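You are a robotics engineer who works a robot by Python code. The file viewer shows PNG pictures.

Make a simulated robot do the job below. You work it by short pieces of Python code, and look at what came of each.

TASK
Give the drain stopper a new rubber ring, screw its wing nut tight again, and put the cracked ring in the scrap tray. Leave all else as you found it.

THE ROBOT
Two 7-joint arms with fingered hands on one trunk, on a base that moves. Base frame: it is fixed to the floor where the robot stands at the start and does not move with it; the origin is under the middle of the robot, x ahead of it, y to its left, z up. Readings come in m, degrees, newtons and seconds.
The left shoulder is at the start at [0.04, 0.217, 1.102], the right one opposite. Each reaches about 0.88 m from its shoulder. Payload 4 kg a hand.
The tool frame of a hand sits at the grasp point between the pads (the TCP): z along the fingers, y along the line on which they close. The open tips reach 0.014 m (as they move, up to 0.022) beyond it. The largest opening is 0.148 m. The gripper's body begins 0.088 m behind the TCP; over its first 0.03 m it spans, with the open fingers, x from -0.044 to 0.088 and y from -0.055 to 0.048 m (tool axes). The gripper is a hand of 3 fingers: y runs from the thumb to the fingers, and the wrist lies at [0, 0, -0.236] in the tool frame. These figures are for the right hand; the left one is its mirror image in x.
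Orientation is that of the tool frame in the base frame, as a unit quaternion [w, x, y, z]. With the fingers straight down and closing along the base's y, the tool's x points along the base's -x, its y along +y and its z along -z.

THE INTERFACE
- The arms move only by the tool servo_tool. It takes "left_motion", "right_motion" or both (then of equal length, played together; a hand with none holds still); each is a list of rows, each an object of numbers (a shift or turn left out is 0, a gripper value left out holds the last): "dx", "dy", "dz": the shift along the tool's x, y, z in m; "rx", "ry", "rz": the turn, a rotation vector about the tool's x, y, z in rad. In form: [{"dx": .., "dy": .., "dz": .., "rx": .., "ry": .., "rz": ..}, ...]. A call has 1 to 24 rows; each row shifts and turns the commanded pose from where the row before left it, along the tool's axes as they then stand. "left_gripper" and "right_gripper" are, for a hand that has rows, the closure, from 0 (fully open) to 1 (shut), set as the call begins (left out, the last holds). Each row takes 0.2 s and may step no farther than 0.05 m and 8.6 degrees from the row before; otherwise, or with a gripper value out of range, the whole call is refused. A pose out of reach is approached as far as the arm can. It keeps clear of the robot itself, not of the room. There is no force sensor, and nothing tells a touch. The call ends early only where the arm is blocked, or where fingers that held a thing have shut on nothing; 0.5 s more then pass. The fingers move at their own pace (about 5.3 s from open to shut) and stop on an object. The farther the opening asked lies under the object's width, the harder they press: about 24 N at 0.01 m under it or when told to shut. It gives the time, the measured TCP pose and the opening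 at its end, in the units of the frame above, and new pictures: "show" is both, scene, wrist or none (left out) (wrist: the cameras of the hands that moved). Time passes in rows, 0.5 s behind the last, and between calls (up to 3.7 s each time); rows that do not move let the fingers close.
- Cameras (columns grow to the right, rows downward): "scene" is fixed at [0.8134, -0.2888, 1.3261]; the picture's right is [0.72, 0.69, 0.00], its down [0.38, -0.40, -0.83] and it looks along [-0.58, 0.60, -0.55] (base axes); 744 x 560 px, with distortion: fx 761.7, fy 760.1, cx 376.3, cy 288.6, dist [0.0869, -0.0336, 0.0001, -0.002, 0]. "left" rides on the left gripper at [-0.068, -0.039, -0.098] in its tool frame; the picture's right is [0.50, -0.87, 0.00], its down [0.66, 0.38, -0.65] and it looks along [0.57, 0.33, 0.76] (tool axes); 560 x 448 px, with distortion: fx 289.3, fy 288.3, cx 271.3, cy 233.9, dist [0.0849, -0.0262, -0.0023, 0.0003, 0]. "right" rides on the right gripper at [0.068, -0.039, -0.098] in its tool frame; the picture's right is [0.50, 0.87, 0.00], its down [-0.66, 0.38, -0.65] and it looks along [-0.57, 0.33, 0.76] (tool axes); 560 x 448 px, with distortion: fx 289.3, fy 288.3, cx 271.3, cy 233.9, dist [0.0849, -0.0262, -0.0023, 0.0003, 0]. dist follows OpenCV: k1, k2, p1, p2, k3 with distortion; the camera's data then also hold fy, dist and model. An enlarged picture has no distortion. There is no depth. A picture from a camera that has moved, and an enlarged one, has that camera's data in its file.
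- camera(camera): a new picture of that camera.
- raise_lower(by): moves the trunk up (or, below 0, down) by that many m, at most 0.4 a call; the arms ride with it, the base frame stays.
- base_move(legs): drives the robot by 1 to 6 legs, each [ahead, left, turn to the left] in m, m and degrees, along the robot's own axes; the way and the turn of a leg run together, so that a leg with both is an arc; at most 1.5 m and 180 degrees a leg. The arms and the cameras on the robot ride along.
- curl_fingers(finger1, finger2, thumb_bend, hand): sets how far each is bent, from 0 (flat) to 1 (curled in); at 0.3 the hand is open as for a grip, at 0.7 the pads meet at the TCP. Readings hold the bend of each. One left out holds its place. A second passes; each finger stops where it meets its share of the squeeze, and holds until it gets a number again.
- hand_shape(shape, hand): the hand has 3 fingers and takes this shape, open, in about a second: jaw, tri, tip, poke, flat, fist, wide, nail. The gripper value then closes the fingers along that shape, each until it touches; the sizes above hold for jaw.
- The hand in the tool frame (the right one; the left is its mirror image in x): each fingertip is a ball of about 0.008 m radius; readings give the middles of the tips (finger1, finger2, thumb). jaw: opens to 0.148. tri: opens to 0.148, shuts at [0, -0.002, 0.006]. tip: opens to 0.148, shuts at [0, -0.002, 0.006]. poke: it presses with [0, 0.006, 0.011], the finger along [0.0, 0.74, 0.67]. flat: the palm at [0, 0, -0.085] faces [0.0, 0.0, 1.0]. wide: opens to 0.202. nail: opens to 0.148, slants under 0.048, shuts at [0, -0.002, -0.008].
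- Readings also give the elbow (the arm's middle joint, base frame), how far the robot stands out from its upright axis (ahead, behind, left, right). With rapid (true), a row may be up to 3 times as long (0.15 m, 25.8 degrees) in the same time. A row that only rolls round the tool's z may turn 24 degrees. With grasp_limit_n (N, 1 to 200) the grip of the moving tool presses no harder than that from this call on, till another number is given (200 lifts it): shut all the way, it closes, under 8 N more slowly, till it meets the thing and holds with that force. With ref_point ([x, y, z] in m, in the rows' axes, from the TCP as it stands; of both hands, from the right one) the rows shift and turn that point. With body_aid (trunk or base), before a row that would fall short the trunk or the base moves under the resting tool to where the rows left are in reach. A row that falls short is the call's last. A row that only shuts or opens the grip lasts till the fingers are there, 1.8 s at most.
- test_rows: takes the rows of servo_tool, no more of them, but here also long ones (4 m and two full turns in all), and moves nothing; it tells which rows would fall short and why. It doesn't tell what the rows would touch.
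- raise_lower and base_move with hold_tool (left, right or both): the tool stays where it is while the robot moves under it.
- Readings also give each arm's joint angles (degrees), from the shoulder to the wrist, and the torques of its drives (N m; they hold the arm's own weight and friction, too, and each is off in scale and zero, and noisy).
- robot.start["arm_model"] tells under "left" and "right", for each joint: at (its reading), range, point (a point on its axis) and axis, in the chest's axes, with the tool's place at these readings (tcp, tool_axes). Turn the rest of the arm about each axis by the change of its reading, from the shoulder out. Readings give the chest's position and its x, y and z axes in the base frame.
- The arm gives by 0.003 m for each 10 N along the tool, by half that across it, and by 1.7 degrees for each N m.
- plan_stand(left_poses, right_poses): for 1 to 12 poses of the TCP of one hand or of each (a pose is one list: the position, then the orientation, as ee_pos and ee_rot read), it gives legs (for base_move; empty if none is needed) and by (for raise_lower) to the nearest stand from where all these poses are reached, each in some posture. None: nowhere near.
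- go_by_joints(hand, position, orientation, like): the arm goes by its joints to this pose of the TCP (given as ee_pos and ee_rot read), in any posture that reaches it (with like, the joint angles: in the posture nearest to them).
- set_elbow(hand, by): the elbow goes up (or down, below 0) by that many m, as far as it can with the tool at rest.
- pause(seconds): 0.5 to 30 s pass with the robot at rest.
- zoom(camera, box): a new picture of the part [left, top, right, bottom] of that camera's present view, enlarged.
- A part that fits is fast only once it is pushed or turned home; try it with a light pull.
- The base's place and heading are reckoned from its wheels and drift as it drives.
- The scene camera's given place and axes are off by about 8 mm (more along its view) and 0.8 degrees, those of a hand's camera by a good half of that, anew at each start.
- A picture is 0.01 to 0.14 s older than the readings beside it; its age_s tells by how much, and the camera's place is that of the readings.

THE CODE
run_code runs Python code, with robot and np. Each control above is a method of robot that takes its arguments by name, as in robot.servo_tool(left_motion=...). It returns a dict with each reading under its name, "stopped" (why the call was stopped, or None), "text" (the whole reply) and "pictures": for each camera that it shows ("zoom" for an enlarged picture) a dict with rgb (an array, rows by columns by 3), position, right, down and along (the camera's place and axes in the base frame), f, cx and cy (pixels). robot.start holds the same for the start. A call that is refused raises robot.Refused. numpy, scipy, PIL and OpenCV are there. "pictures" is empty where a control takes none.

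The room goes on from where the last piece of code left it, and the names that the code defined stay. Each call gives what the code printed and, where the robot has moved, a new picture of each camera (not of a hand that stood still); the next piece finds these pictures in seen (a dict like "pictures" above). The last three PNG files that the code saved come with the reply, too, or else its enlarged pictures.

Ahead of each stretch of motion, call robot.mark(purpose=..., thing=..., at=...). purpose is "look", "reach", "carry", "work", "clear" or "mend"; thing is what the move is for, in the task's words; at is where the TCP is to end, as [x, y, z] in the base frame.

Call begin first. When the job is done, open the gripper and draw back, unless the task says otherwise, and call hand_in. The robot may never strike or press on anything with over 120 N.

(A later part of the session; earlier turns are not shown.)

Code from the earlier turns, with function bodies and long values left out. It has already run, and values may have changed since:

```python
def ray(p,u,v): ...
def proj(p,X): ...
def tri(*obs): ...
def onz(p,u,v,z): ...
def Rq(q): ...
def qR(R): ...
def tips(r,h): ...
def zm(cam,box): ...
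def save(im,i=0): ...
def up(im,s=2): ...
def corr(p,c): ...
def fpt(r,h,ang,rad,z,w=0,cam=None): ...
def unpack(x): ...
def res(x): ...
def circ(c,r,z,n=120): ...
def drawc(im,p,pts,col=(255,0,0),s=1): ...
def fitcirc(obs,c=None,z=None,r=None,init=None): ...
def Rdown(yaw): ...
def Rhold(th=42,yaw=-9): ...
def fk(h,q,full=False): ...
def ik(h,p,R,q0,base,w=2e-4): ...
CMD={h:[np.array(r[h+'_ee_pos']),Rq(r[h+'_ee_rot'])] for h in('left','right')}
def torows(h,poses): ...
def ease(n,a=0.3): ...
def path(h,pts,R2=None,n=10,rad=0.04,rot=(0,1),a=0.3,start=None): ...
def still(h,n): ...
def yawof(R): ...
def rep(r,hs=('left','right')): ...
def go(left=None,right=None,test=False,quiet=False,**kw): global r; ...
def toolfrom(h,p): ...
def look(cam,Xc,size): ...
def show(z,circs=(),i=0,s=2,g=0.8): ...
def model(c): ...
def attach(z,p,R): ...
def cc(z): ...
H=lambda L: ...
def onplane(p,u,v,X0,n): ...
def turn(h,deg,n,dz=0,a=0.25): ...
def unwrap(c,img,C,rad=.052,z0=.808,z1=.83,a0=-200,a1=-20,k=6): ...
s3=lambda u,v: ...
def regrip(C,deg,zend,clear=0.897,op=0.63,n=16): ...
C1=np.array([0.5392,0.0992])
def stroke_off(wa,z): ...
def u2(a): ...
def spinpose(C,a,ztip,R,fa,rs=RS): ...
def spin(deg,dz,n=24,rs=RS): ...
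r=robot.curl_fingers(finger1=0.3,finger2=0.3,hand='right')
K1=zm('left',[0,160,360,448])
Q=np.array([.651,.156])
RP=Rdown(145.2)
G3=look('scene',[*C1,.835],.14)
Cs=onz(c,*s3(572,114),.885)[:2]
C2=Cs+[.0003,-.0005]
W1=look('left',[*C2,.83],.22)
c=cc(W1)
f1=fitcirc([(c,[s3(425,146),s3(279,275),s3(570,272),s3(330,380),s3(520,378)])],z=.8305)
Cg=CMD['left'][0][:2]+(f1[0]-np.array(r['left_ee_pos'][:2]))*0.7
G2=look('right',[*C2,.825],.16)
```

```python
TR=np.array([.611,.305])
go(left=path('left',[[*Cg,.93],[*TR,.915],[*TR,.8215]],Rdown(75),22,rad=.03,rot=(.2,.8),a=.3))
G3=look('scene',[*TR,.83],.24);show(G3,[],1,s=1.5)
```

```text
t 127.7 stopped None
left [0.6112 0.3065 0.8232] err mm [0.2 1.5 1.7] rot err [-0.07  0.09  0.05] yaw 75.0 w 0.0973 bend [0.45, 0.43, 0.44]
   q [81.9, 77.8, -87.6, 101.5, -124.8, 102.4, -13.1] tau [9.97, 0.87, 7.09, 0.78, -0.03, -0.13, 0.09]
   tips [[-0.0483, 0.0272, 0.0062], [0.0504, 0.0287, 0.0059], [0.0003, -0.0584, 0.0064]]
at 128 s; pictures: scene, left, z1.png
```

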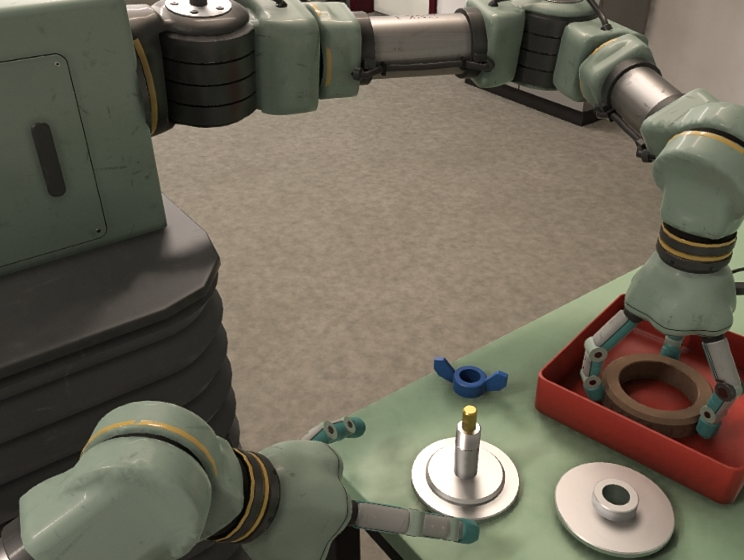

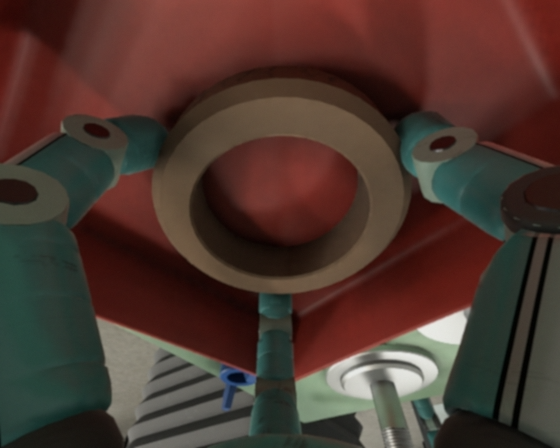

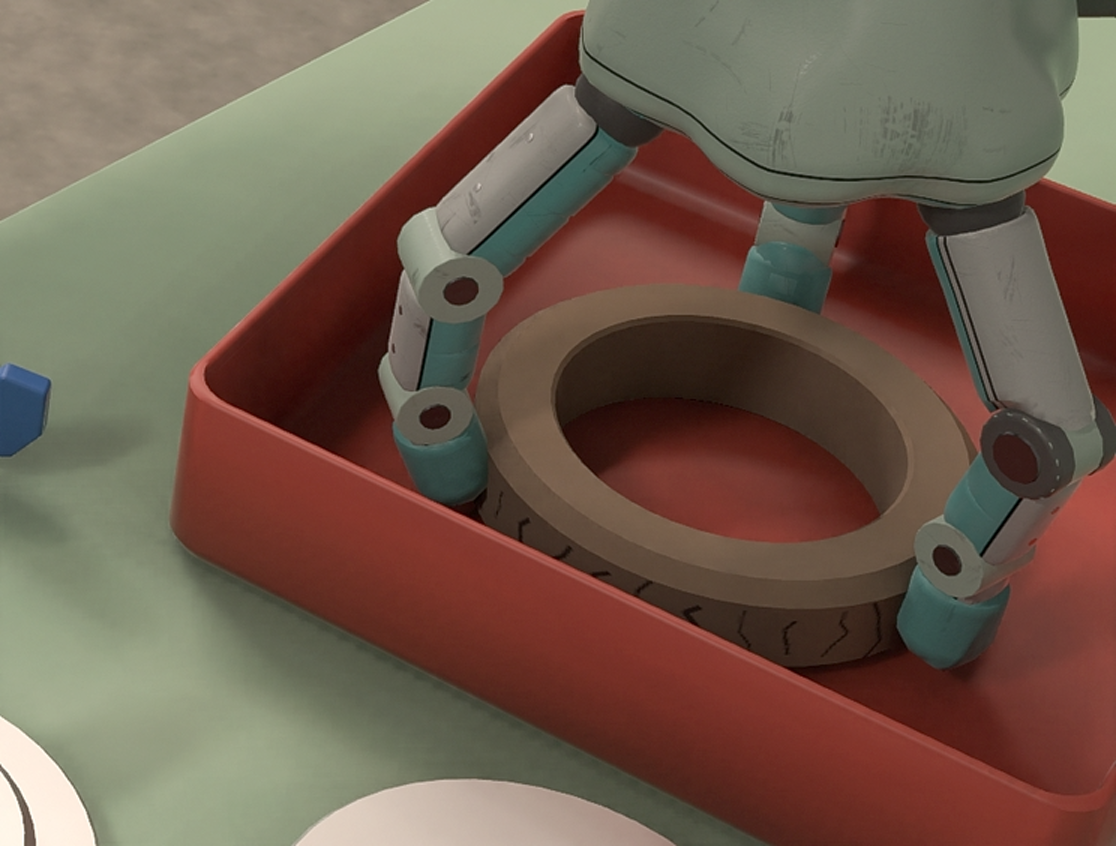

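```python
go(left=path('left',[[*TR,.820]],None,1))
NR=np.array([.7438,.0758])
robot.mark(purpose='reach',thing='new rubber ring',at=[float(NR[0]),float(NR[1]),0.819])
go(left=still('left',3)+path('left',[[*TR,.895],[*NR,.895],[*NR,.847]],Rdown(72),18,rad=.03,rot=(.2,.8)),left_gripper=0.17)
W1=look('left',[*NR,.825],.20);show(W1,[(r['left_ee_pos'],.0358,.825)],0,s=2,g=.5)
```

```text
t 128.2 stopped None
left [0.6111 0.3062 0.8231] err mm [0.1 1.2 3.1] rot err [ 0.07 -0.09  0.3 ] yaw 75.3 w 0.0969 bend [0.45, 0.43, 0.44]
   q [81.9, 77.7, -87.6, 101.5, -124.8, 102.4, -13.0] tau [8.97, 0.52, 6.48, 1.34, 0.24, -0.03, 0.06]
   tips [[-0.0483, 0.0272, 0.0062], [0.0504, 0.0287, 0.0059], [0.0003, -0.0584, 0.0064]]
t 133.9 stopped None
left [0.7422 0.0744 0.849 ] err mm [-1.6 -1.4  2. ] rot err [-0.13  0.19  0.34] yaw 72.3 w 0.1227 bend [0.37, 0.37, 0.37]
   q [86.7, 39.2, -86.5, 76.8, -128.5, 110.4, -6.0] tau [18.23, -0.7, 6.59, 0.74, -0.07, -0.17, 0.09]
   tips [[-0.0604, 0.035, 0.0063], [0.0601, 0.0343, 0.0058], [0.0006, -0.0704, 0.0052]]
at 134 s; pictures: scene, left, z0.png
```

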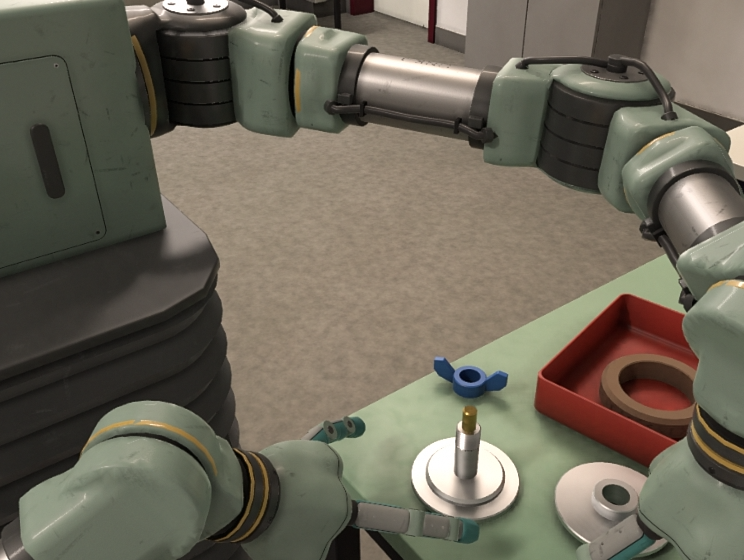

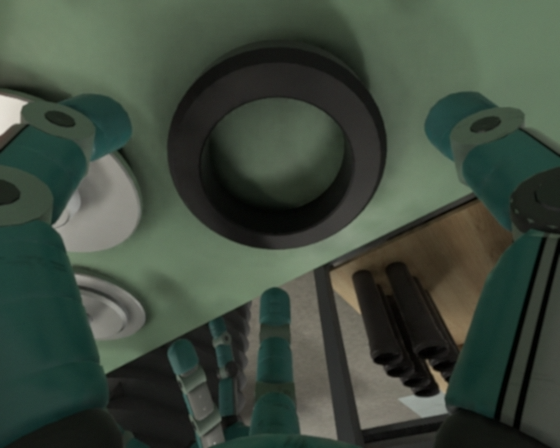

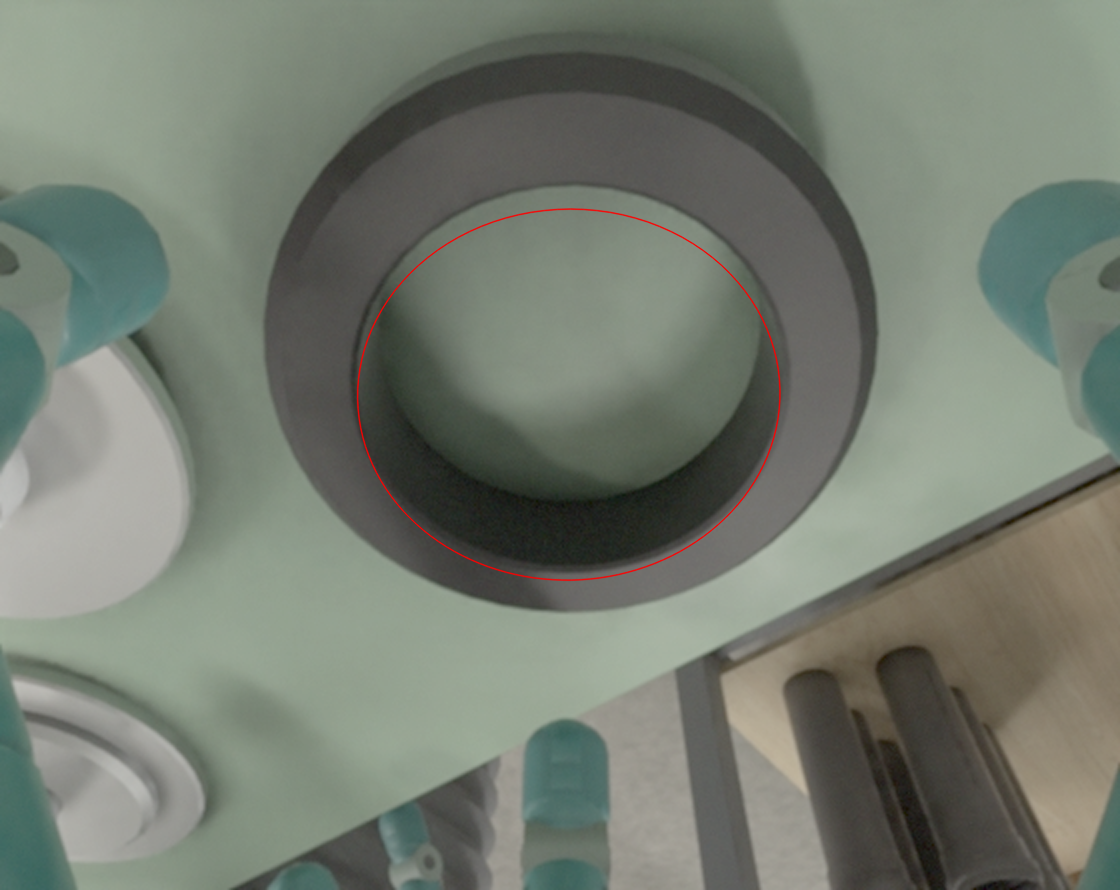

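```python
c=cc(W1)
f1=fitcirc([(c,H([(570,183),(351,380),(790,380),(570,573)]))],z=.8245,init=[*NR,.036,.825]);print(f1,r['left_ee_pos'])
Ng=CMD['left'][0][:2]+(f1[0]-np.array(r['left_ee_pos'][:2]))*0.7;print(Ng)
G4=look('scene',[*C2,.835],.14);show(G4,[(Cs,.005,.885),(Cs,.0323,.8137)],2,s=1.5)
go(left=path('left',[[*Ng,.8175]],None,4),quiet=True)
go(left=still('left',6),left_gripper=0.40,grasp_limit_n=12)
assert 0.09<r['left_grip_width']<0.11
Cg2=Cg+[-.0004,-.0008]
robot.mark(purpose='carry',thing='new rubber ring',at=[float(Cg2[0]),float(Cg2[1]),0.824])
go(left=path('left',[[*Ng,.925],[*Cg2,.93],[*Cg2,.838]],Rdown(93.2),23,rad=.035,rot=(.2,.75),a=.35))
W1=look('left',[*C2,.835],.15);show(W1,[],0,s=2,g=.6)
G2=look('right',[*C2,.82],.15);show(G2,[],1,s=2,g=.6)
```

```text
(array([0.7442, 0.0757]), np.float64(0.0368), 0.8245, np.float64(0.0)) [0.7422, 0.0744, 0.849]
[0.7452 0.0767]
t 137.3 stopped None
left [0.7452 0.0772 0.8195] err mm [0.  0.5 2. ] rot err [-0.29  0.21  0.34] yaw 72.3 w 0.0964 bend [0.45, 0.44, 0.43]
   q [83.5, 39.1, -86.2, 75.7, -128.8, 107.0, -5.2] tau [19.0, -0.09, 6.46, 1.31, -0.02, -0.08, 0.04]
   tips [[-0.047, 0.0254, 0.0055], [0.0493, 0.0267, 0.0063], [-0.0009, -0.0601, 0.0054]]
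t 142.3 stopped None
left [0.5383 0.1015 0.8395] err mm [-0.2  0.9  1.5] rot err [-0.17  0.16 -0.12] yaw 93.1 w 0.0963 bend [0.45, 0.44, 0.43]
   q [76.5, 59.5, -77.9, 129.0, -133.9, 116.0, 42.9] tau [11.83, 1.92, 6.13, 1.17, -0.1, -0.11, 0.07]
   tips [[-0.0463, 0.0266, 0.0059], [0.0486, 0.0282, 0.0052], [-0.0009, -0.0601, 0.0054]]
at 142 s; pictures: scene, left, z2.png, z0.png, z1.png
```

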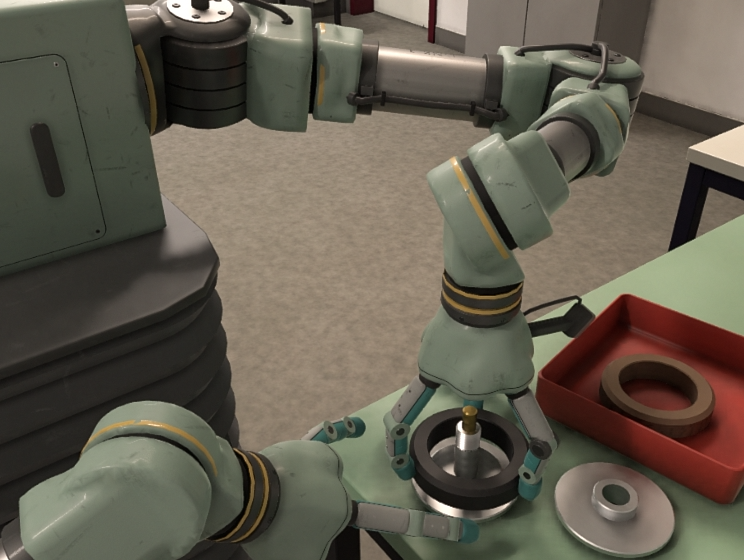

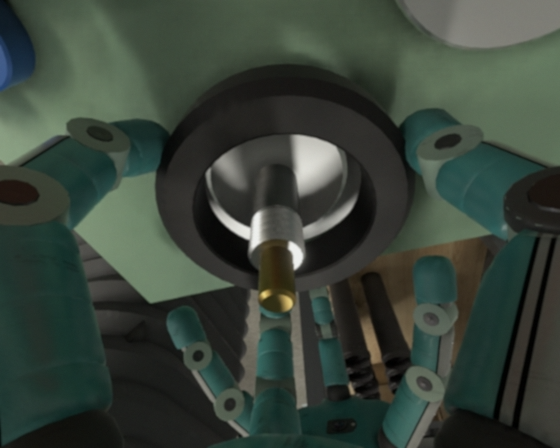

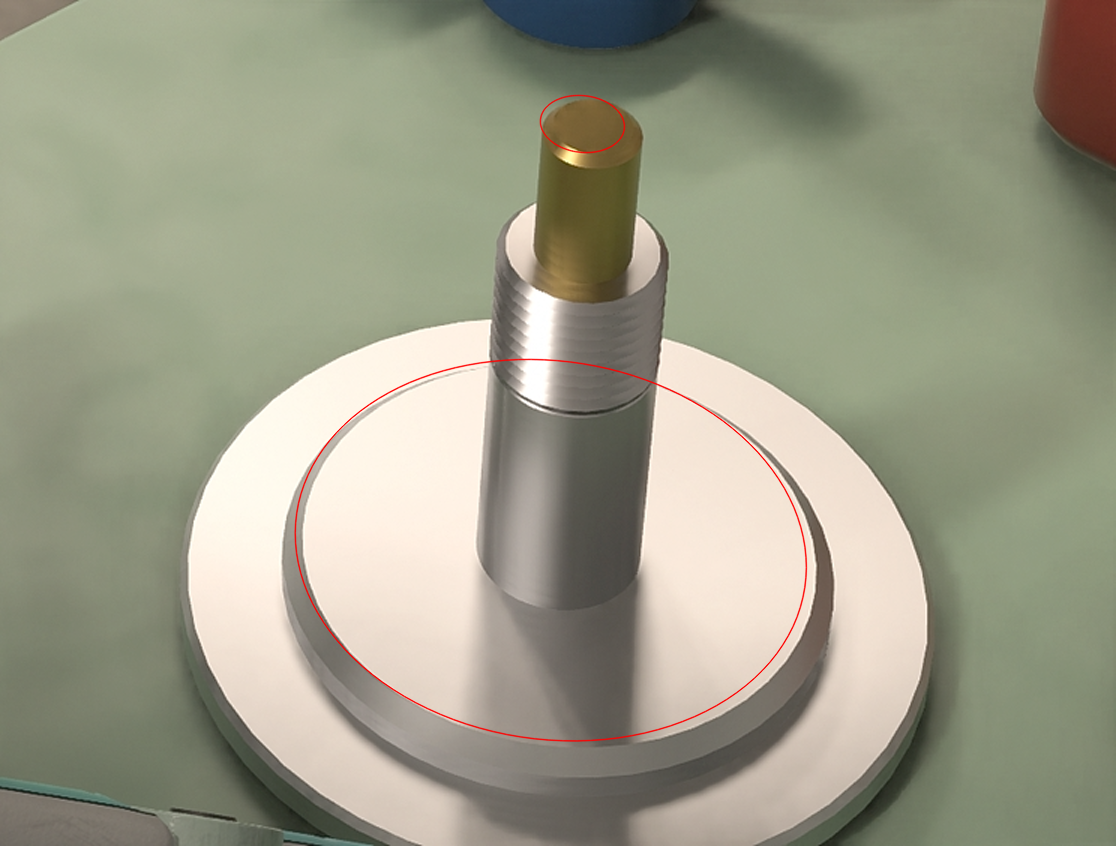

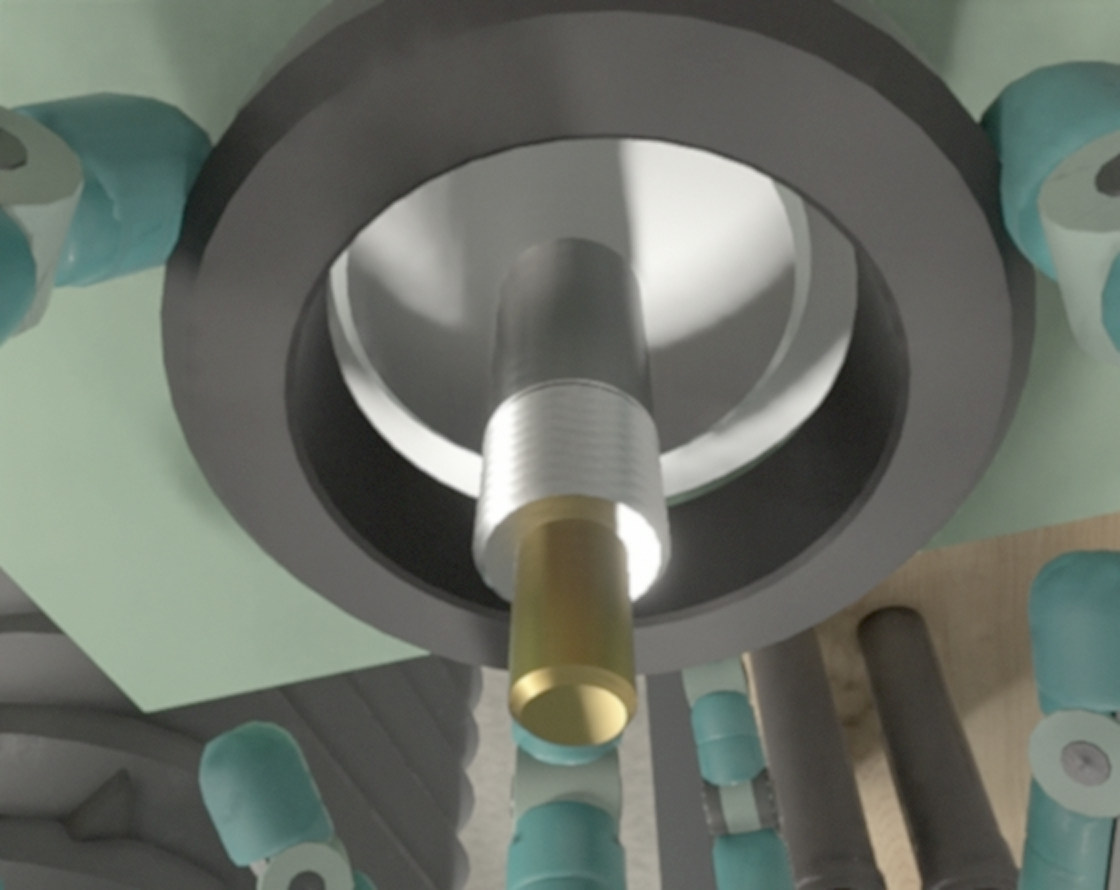

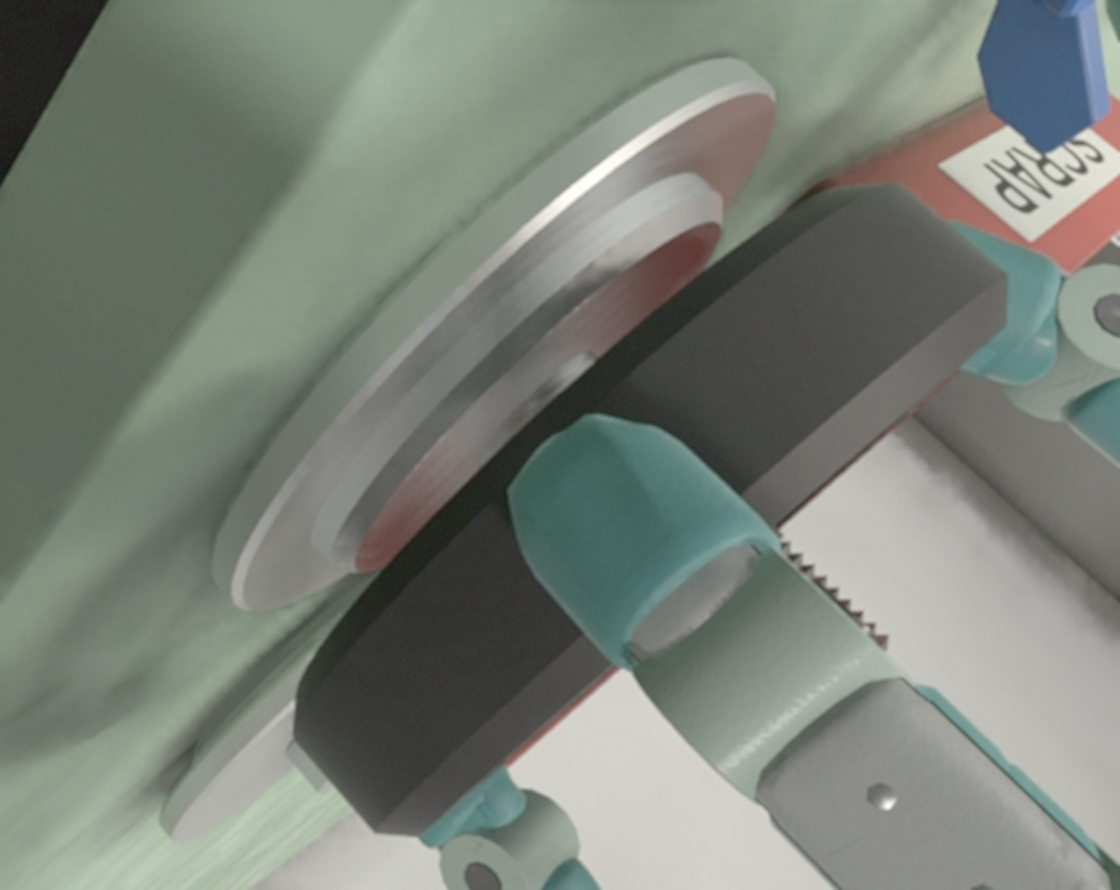

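```python
c=cc(W1)
ring=fitcirc([(c,H([(598,133),(286,380),(909,355),(480,616),(700,616),(360,228),(850,232)]))],r=.0366,init=[*C2,.036,.845]);print('ring',ring)
print('ring z fixed',fitcirc([(c,H([(598,133),(286,380),(909,355),(480,616),(700,616),(360,228),(850,232)]))],z=.845))
sp=fitcirc([(c,H([(347,280),(796,265),(450,440),(700,435),(775,180)]))],r=.0323,init=[*C2,.03,.813]);print('spigot',sp,fitcirc([(c,H([(347,280),(796,265),(450,440),(700,435),(775,180)]))],z=.8135))
print('stud',onz(c,*H([(572,714)])[0],.885), 'stem front',onz(c,*H([(572,381)])[0],.8484)-.0103*u2(63), onz(c,*H([(572,238)])[0],.8135)-.0103*u2(63))
c=cc(G2);n=(np.r_[C2,0]-c['position'])*[1,1,0];n/=np.linalg.norm(n);print(n)
for nm,a,b in[('ring',(376,829),(1005,272)),('base',(236,603),(772,90))]:
    A,B=[ray(c,*H([q])[0])[1] for q in(a,b)];A=A[:2]/np.linalg.norm(A[:2]);B=B[:2]/np.linalg.norm(B[:2]);m=A+B
    print(nm,np.degrees(np.arctan2(m[1],m[0])),np.degrees(np.arccos(A@B))/2,np.linalg.norm(C2-c['position'][:2]))
```

```text
ring (array([0.5413, 0.1006]), 0.0366, np.float64(0.8454), np.float64(0.0001))
ring z fixed (array([0.5411, 0.1002]), np.float64(0.0368), 0.845, np.float64(0.0001))
spigot (array([0.5385, 0.1007]), 0.0323, np.float64(0.8135), np.float64(0.0003)) (array([0.5385, 0.1007]), np.float64(0.0323), 0.8135, np.float64(0.0003))
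stud [0.538  0.1015 0.885 ] stem front [0.5384 0.1015 0.8484] [0.5383 0.1006 0.8135]
[ 0.4812  0.8766 -0.    ]
ring 60.162969466854506 14.769672389768383 0.20124043680554993
base 60.8380731148976 13.711475974296397 0.20124043680554993
at 142 s; pictures: none, as the robot has not moved
```

```python
Cg3=Cg2+[-.0027,.0004]
go(left=path('left',[[*Cg3,.835],[*Cg3,.8212]],None,7,rad=.003))
G2=look('right',[*C2,.82],.15);show(G2,[],1,s=2,g=.6)
G3=look('scene',[*C2,.83],.15);show(G3,[],0,s=1.5,g=.6)
```

```text
t 143.9 stopped None
left [0.5347 0.1018 0.8249] err mm [-1.1  0.8  3.7] rot err [-0.24 -0.09  0.04] yaw 93.2 w 0.0959 bend [0.45, 0.44, 0.43]
   q [74.2, 59.7, -78.4, 129.5, -135.4, 114.2, 44.3] tau [9.81, 0.64, 5.0, 1.61, 0.06, -0.27, -0.01]
   tips [[-0.0463, 0.0266, 0.0059], [0.0486, 0.0282, 0.0052], [-0.0009, -0.0601, 0.0054]]
at 144 s; pictures: scene, left, z1.png, z0.png
```

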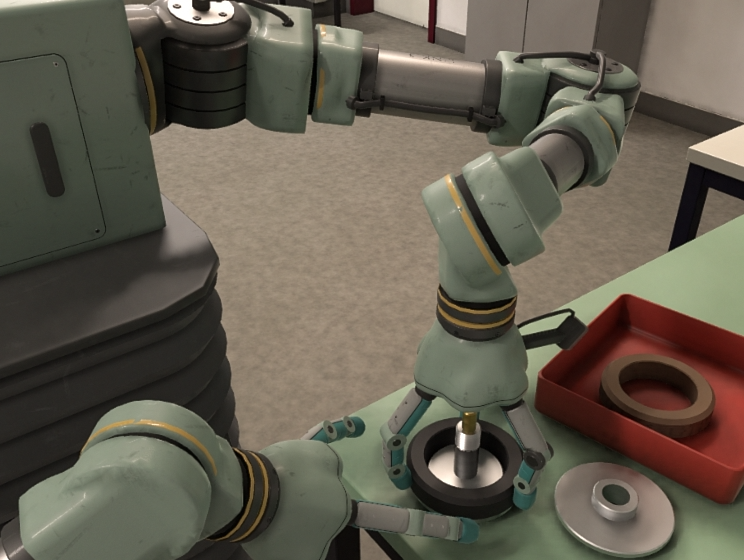

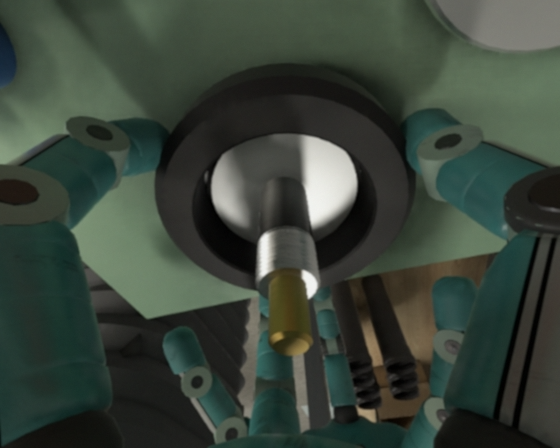

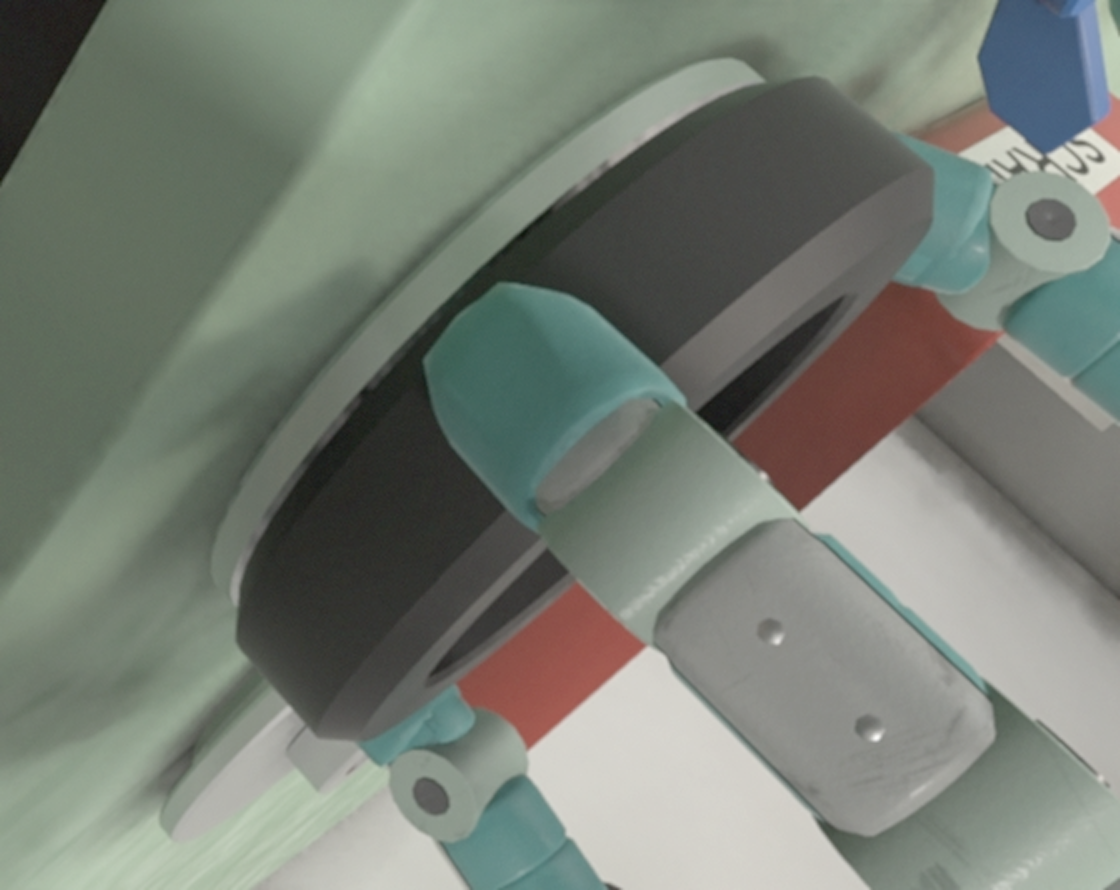

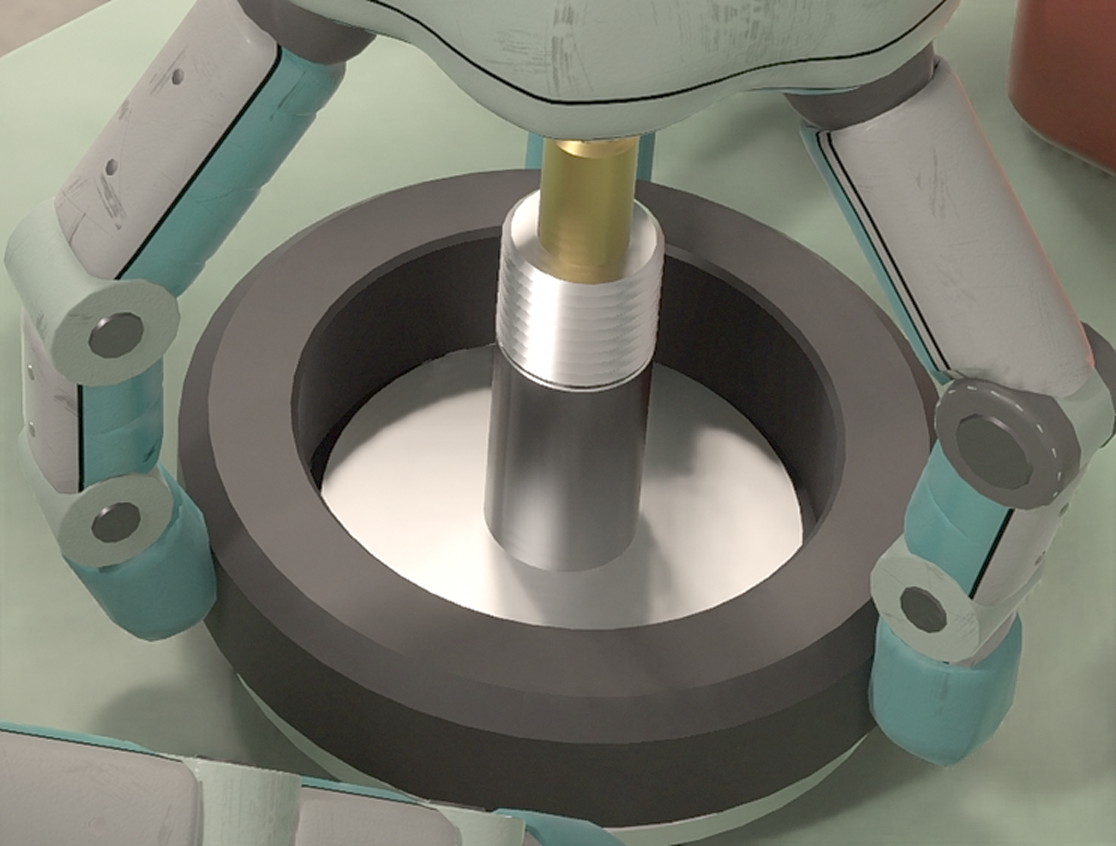

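```python
robot.mark(purpose='clear',thing='new rubber ring',at=[float(Cg3[0]),float(Cg3[1]),0.87])
go(left=path('left',[[*Cg3,.8235]],None,3)+path('left',[[*Cg3,.868]],None,5,start=(np.r_[Cg3,.8235],CMD['left'][1])),left_gripper=0.2,quiet=True)
robot.mark(purpose='reach',thing='top plate of the drain stopper',at=[float(Q[0]),float(Q[1]),0.824])
go(left=path('left',[[*Cg3,.92],[*Q,.915],[*Q,.828]],Rdown(125),17,rad=.03,rot=(.15,.8)),left_gripper=0.64)
W1=look('left',[*Q,.82],.13);show(W1,[(r['left_ee_pos'],.0172,.822)],0,s=1.5)
G3=look('scene',[*C2,.84],.14);show(G3,[],1,s=1.5,g=.6)
```

```text
t 151.1 stopped None
left [0.647  0.157  0.8288] err mm [-4.   1.   0.8] rot err [0.05 0.1  0.08] yaw 125.1 w 0.054 bend [0.56, 0.56, 0.56]
   q [75.4, 58.0, -75.7, 102.8, -135.3, 114.7, 50.6] tau [13.58, 1.51, 6.72, 1.68, -0.07, -0.11, 0.05]
   tips [[-0.0297, 0.0163, 0.0058], [0.0296, 0.0168, 0.0048], [-0.0004, -0.0352, 0.0059]]
at 151 s; pictures: scene, left, z0.png, z1.png
```

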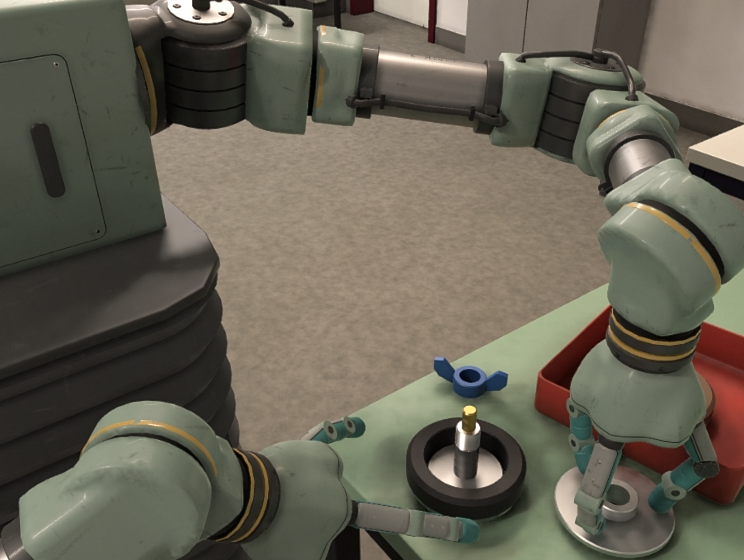

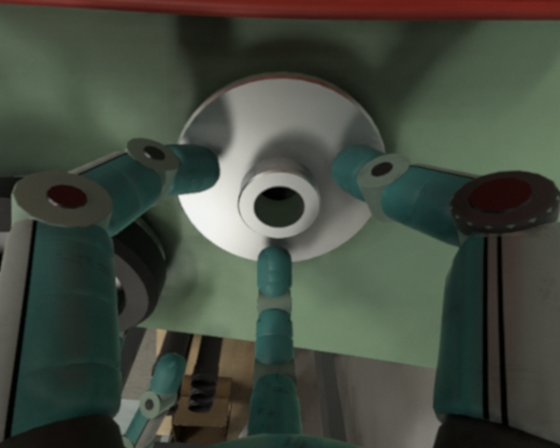

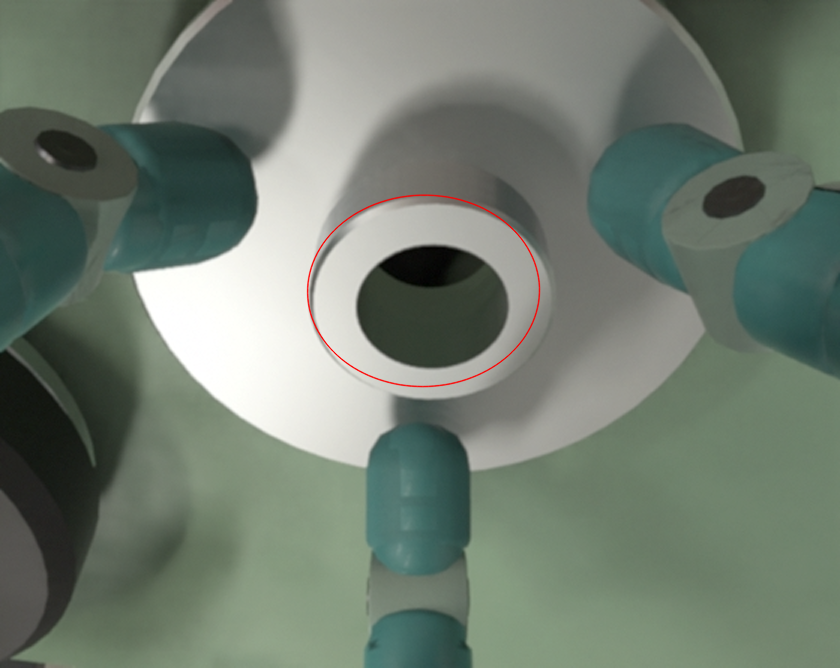

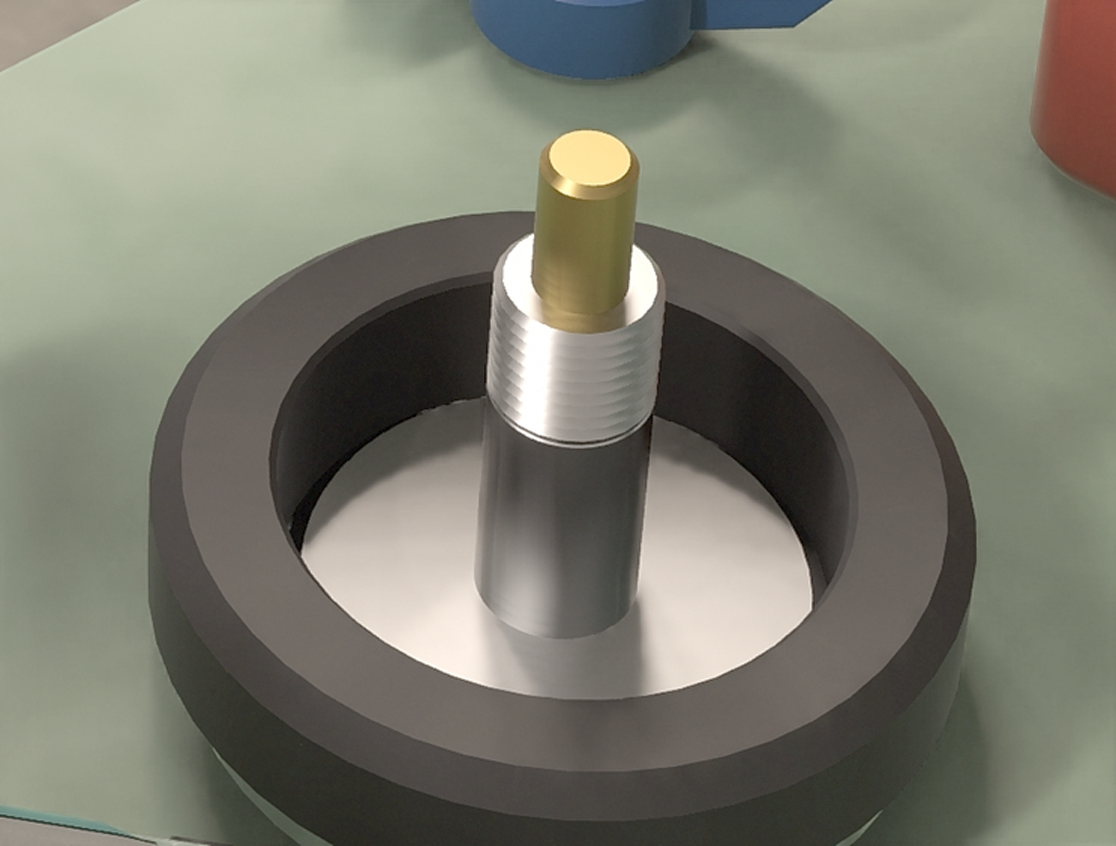

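```python
c=cc(G3);Cs=onz(c,*s3(589,157),.885)[:2];print('stud',Cs,'ring',fitcirc([(c,[s3(182,460),s3(946,530),s3(570,771),s3(490,212)])],z=.831))
Qg=Q+[.0012,-.0005]
go(left=path('left',[[*Qg,.8255]],None,1),quiet=True)
go(left=still('left',5),left_gripper=0.87,grasp_limit_n=12)
assert 0.028<r['left_grip_width']<0.04
Cp=np.array([.5386,.1000])
robot.mark(purpose='carry',thing='top plate of the drain stopper',at=[float(Cp[0]),float(Cp[1]),0.851])
go(left=path('left',[[*Qg,.93],[*Cp,.935],[*Cp,.913]],Rdown(140),15,rad=.03,rot=(.2,.8),a=.35))
W1=look('left',[*C2,.895],.12);show(W1,[],0,s=1.5)
G2=look('right',[*C2,.885],.13);show(G2,[],1,s=2)
G3=look('scene',[*C2,.875],.15);show(G3,[],2,s=1.5)
```

```text
stud [0.538  0.1004] ring (array([0.5376, 0.1007]), np.float64(0.0479), 0.831, np.float64(0.0001))
t 153.3 stopped None
left [0.6503 0.1567 0.8267] err mm [-1.9  1.2  1.2] rot err [ 0.26 -0.    0.08] yaw 125.1 w 0.0308 bend [0.62, 0.63, 0.62]
   q [75.3, 57.8, -75.7, 102.5, -135.5, 114.5, 50.6] tau [12.65, 1.57, 5.58, 1.78, 0.3, 0.25, 0.06]
   tips [[-0.0204, 0.0128, 0.0058], [0.0193, 0.011, 0.0054], [-0.0001, -0.0218, 0.0059]]
t 156.7 stopped None
left [0.5374 0.1012 0.9149] err mm [-1.2  1.2  1.9] rot err [ 0.07 -0.15 -0.13] yaw 139.9 w 0.0306 bend [0.62, 0.63, 0.62]
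   q [81.3, 57.8, -67.6, 128.8, -132.9, 132.1, 82.1] tau [12.38, 1.1, 6.12, 0.59, -0.05, -0.12, 0.08]
   tips [[-0.02, 0.0114, 0.006], [0.0189, 0.0108, 0.0041], [0.0003, -0.0228, 0.006]]
at 157 s; pictures: scene, left, z0.png, z1.png, z2.png
```

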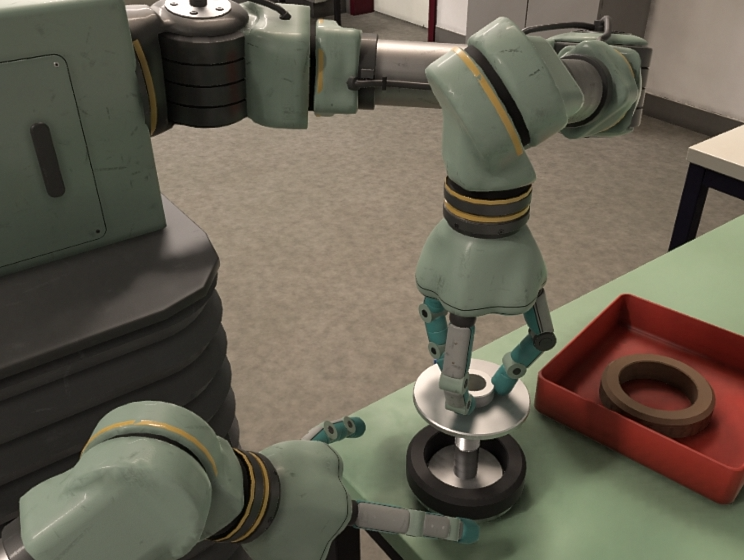

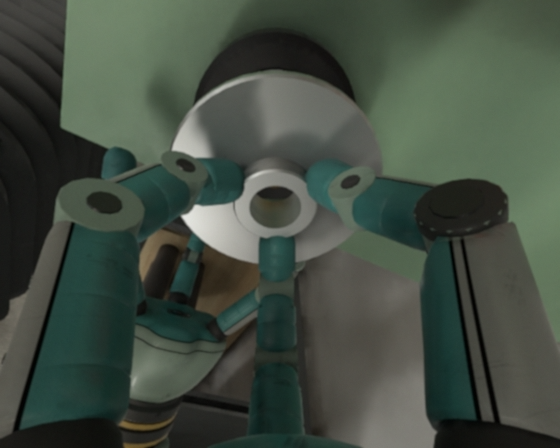

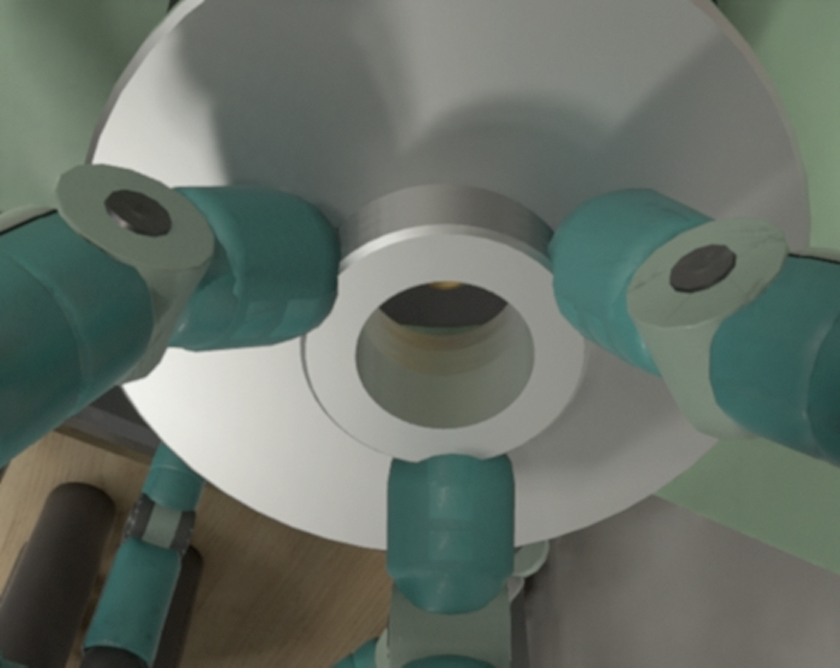

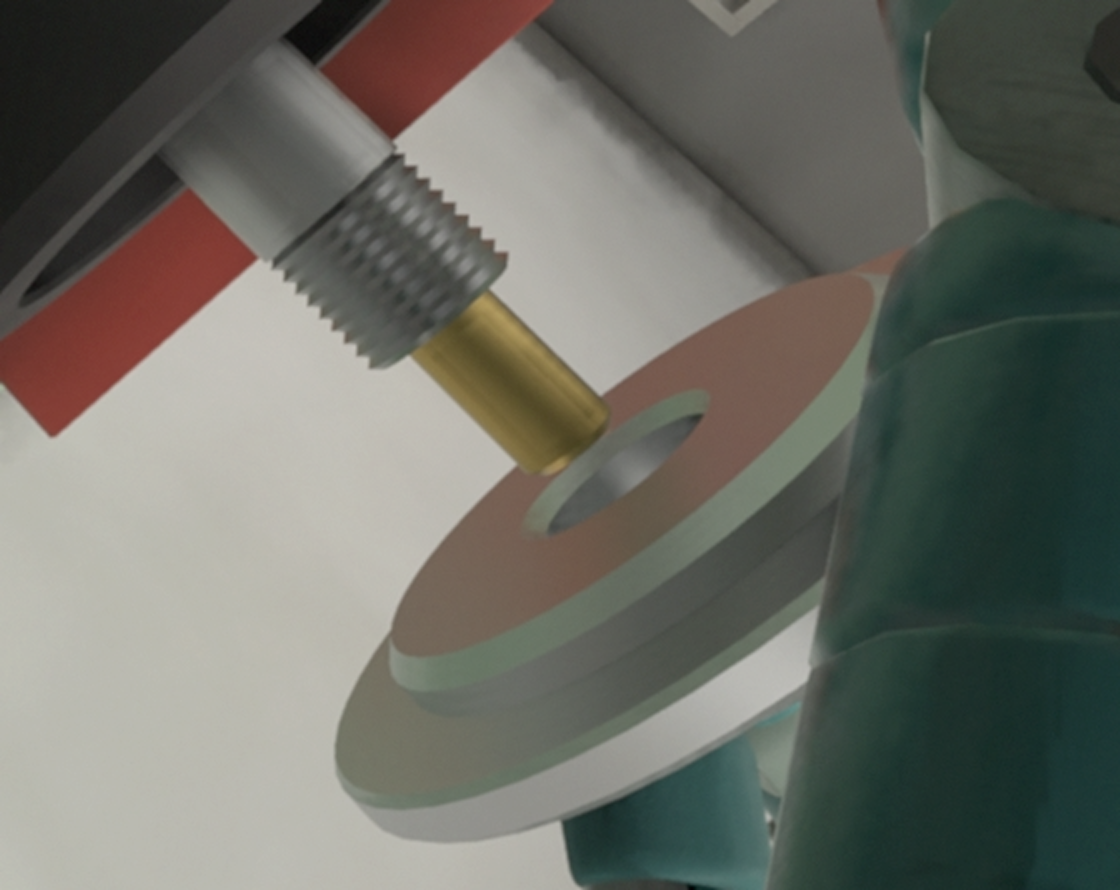

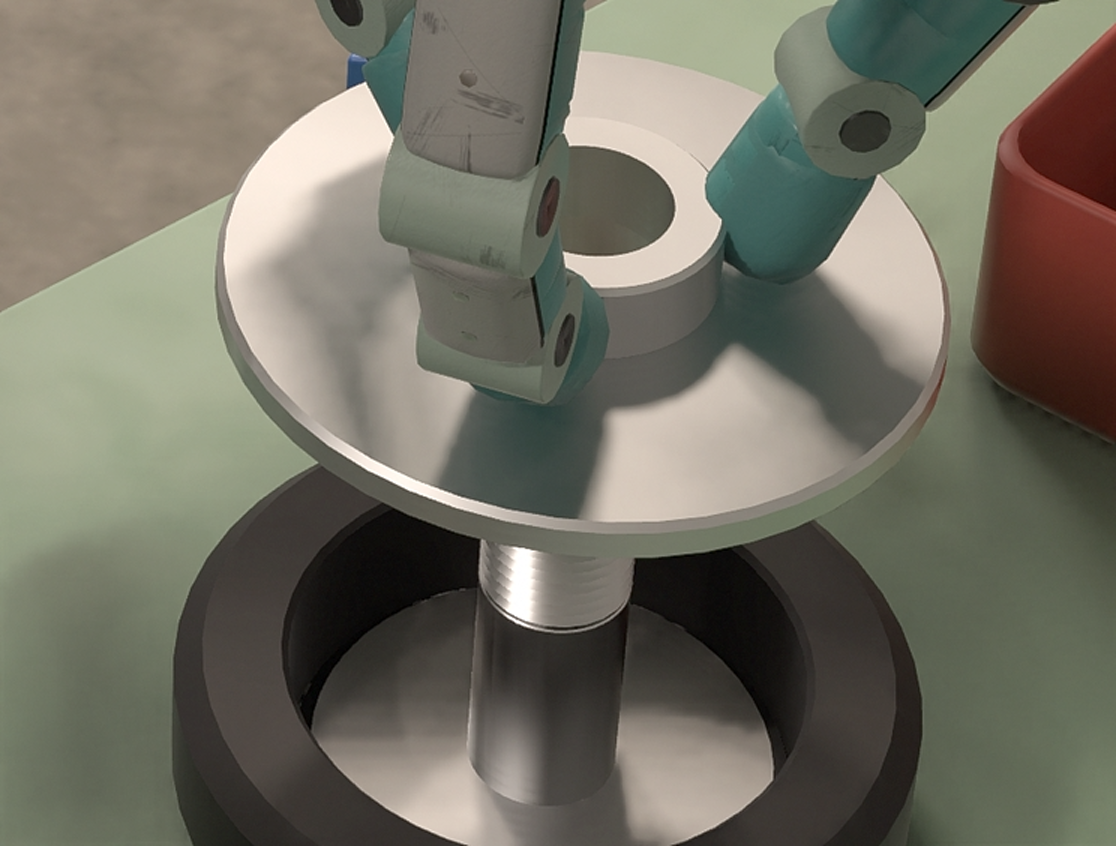

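```python
def lateral(c,uv,Xref):
    o,d=ray(c,*uv);v=np.array(Xref[:2])-o[:2];L=np.linalg.norm(v);v/=L;t=np.array([-v[1],v[0]]);return (d[:2]@t)/(d[:2]@v)*L,t,o[2]+d[2]/(d[:2]@v)*L
c=cc(G2)
lh=lateral(c,H([(617,462)])[0],Cs);ls=lateral(c,H([(578,447)])[0],Cs);lt=lateral(c,H([(441,313)])[0],Cs);print(lh,ls,lt)
c=cc(G3)
pf=fitcirc([(c,[s3(225,260),s3(944,315),s3(600,522),s3(600,53),s3(350,445),s3(850,462)])],r=.047,init=[*Cs,.047,.9]);print(pf)
a=lateral(c,s3(217,270),Cs);b=lateral(c,s3(950,325),Cs);a2=lateral(c,s3(478,578),Cs);b2=lateral(c,s3(633,585),Cs);print(a,b,a2,b2)
off=np.linalg.solve(np.array([lh[1],a[1]]),[lh[0]-(ls[0]+lt[0])/2,(a[0]+b[0])/2-(a2[0]+b2[0])/2]);print(off)
c=cc(W1);print('L',fitcirc([(c,[s3(356,356),s3(535,355),s3(446,282),s3(446,428)])],z=.9123),onz(c,*s3(446,290),.885)+.005*u2(110))
```

```text
(np.float64(0.0010537635489578482), array([-0.8759,  0.4825]), np.float64(0.8890915326747155)) (np.float64(-0.0008160606295530416), array([-0.8759,  0.4825]), np.float64(0.885312127244523)) (np.float64(-0.000935160722528247), array([-0.8759,  0.4825]), np.float64(0.8644919587352821))
(array([0.534 , 0.1071]), 0.047, np.float64(0.8955), np.float64(0.0006))
(np.float64(0.047523114922870036), array([-0.8158, -0.5783]), np.float64(0.8964091827488851)) (np.float64(-0.04808798259216761), array([-0.8158, -0.5783]), np.float64(0.8991743984477819)) (np.float64(0.01046032517330449), array([-0.8158, -0.5783]), np.float64(0.8451854578565233)) (np.float64(-0.0106328685923396), array([-0.8158, -0.5783]), np.float64(0.8469304139810411))
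[-0.0011  0.0019]
L (array([0.5369, 0.1019]), np.float64(0.0112), 0.9123, np.float64(0.0)) [0.538  0.1001 0.885 ]
at 157 s; pictures: none, as the robot has not moved
```

```python
Cp2=Cp-off
go(left=path('left',[[*Cp2,.906],[*Cp2,.848]],None,14,rad=.004))
G2=look('right',[*C2,.84],.14);show(G2,[],1,s=2,g=.6)
G3=look('scene',[*C2,.845],.15);show(G3,[(Cs,.047,.8375)],2,s=1.5)
```

```text
t 159.8 stopped None
left [0.5381 0.0988 0.8509] err mm [-1.6  0.7  2.9] rot err [ 0.07 -0.15 -0.24] yaw 139.8 w 0.0308 bend [0.62, 0.63, 0.62]
   q [71.7, 58.0, -69.4, 129.5, -138.2, 124.2, 85.6] tau [11.3, 2.25, 5.35, 0.83, -0.18, -0.18, 0.04]
   tips [[-0.0216, 0.0104, 0.0052], [0.0187, 0.0114, 0.0043], [0.0003, -0.0228, 0.006]]
at 160 s; pictures: scene, left, z1.png, z2.png
```

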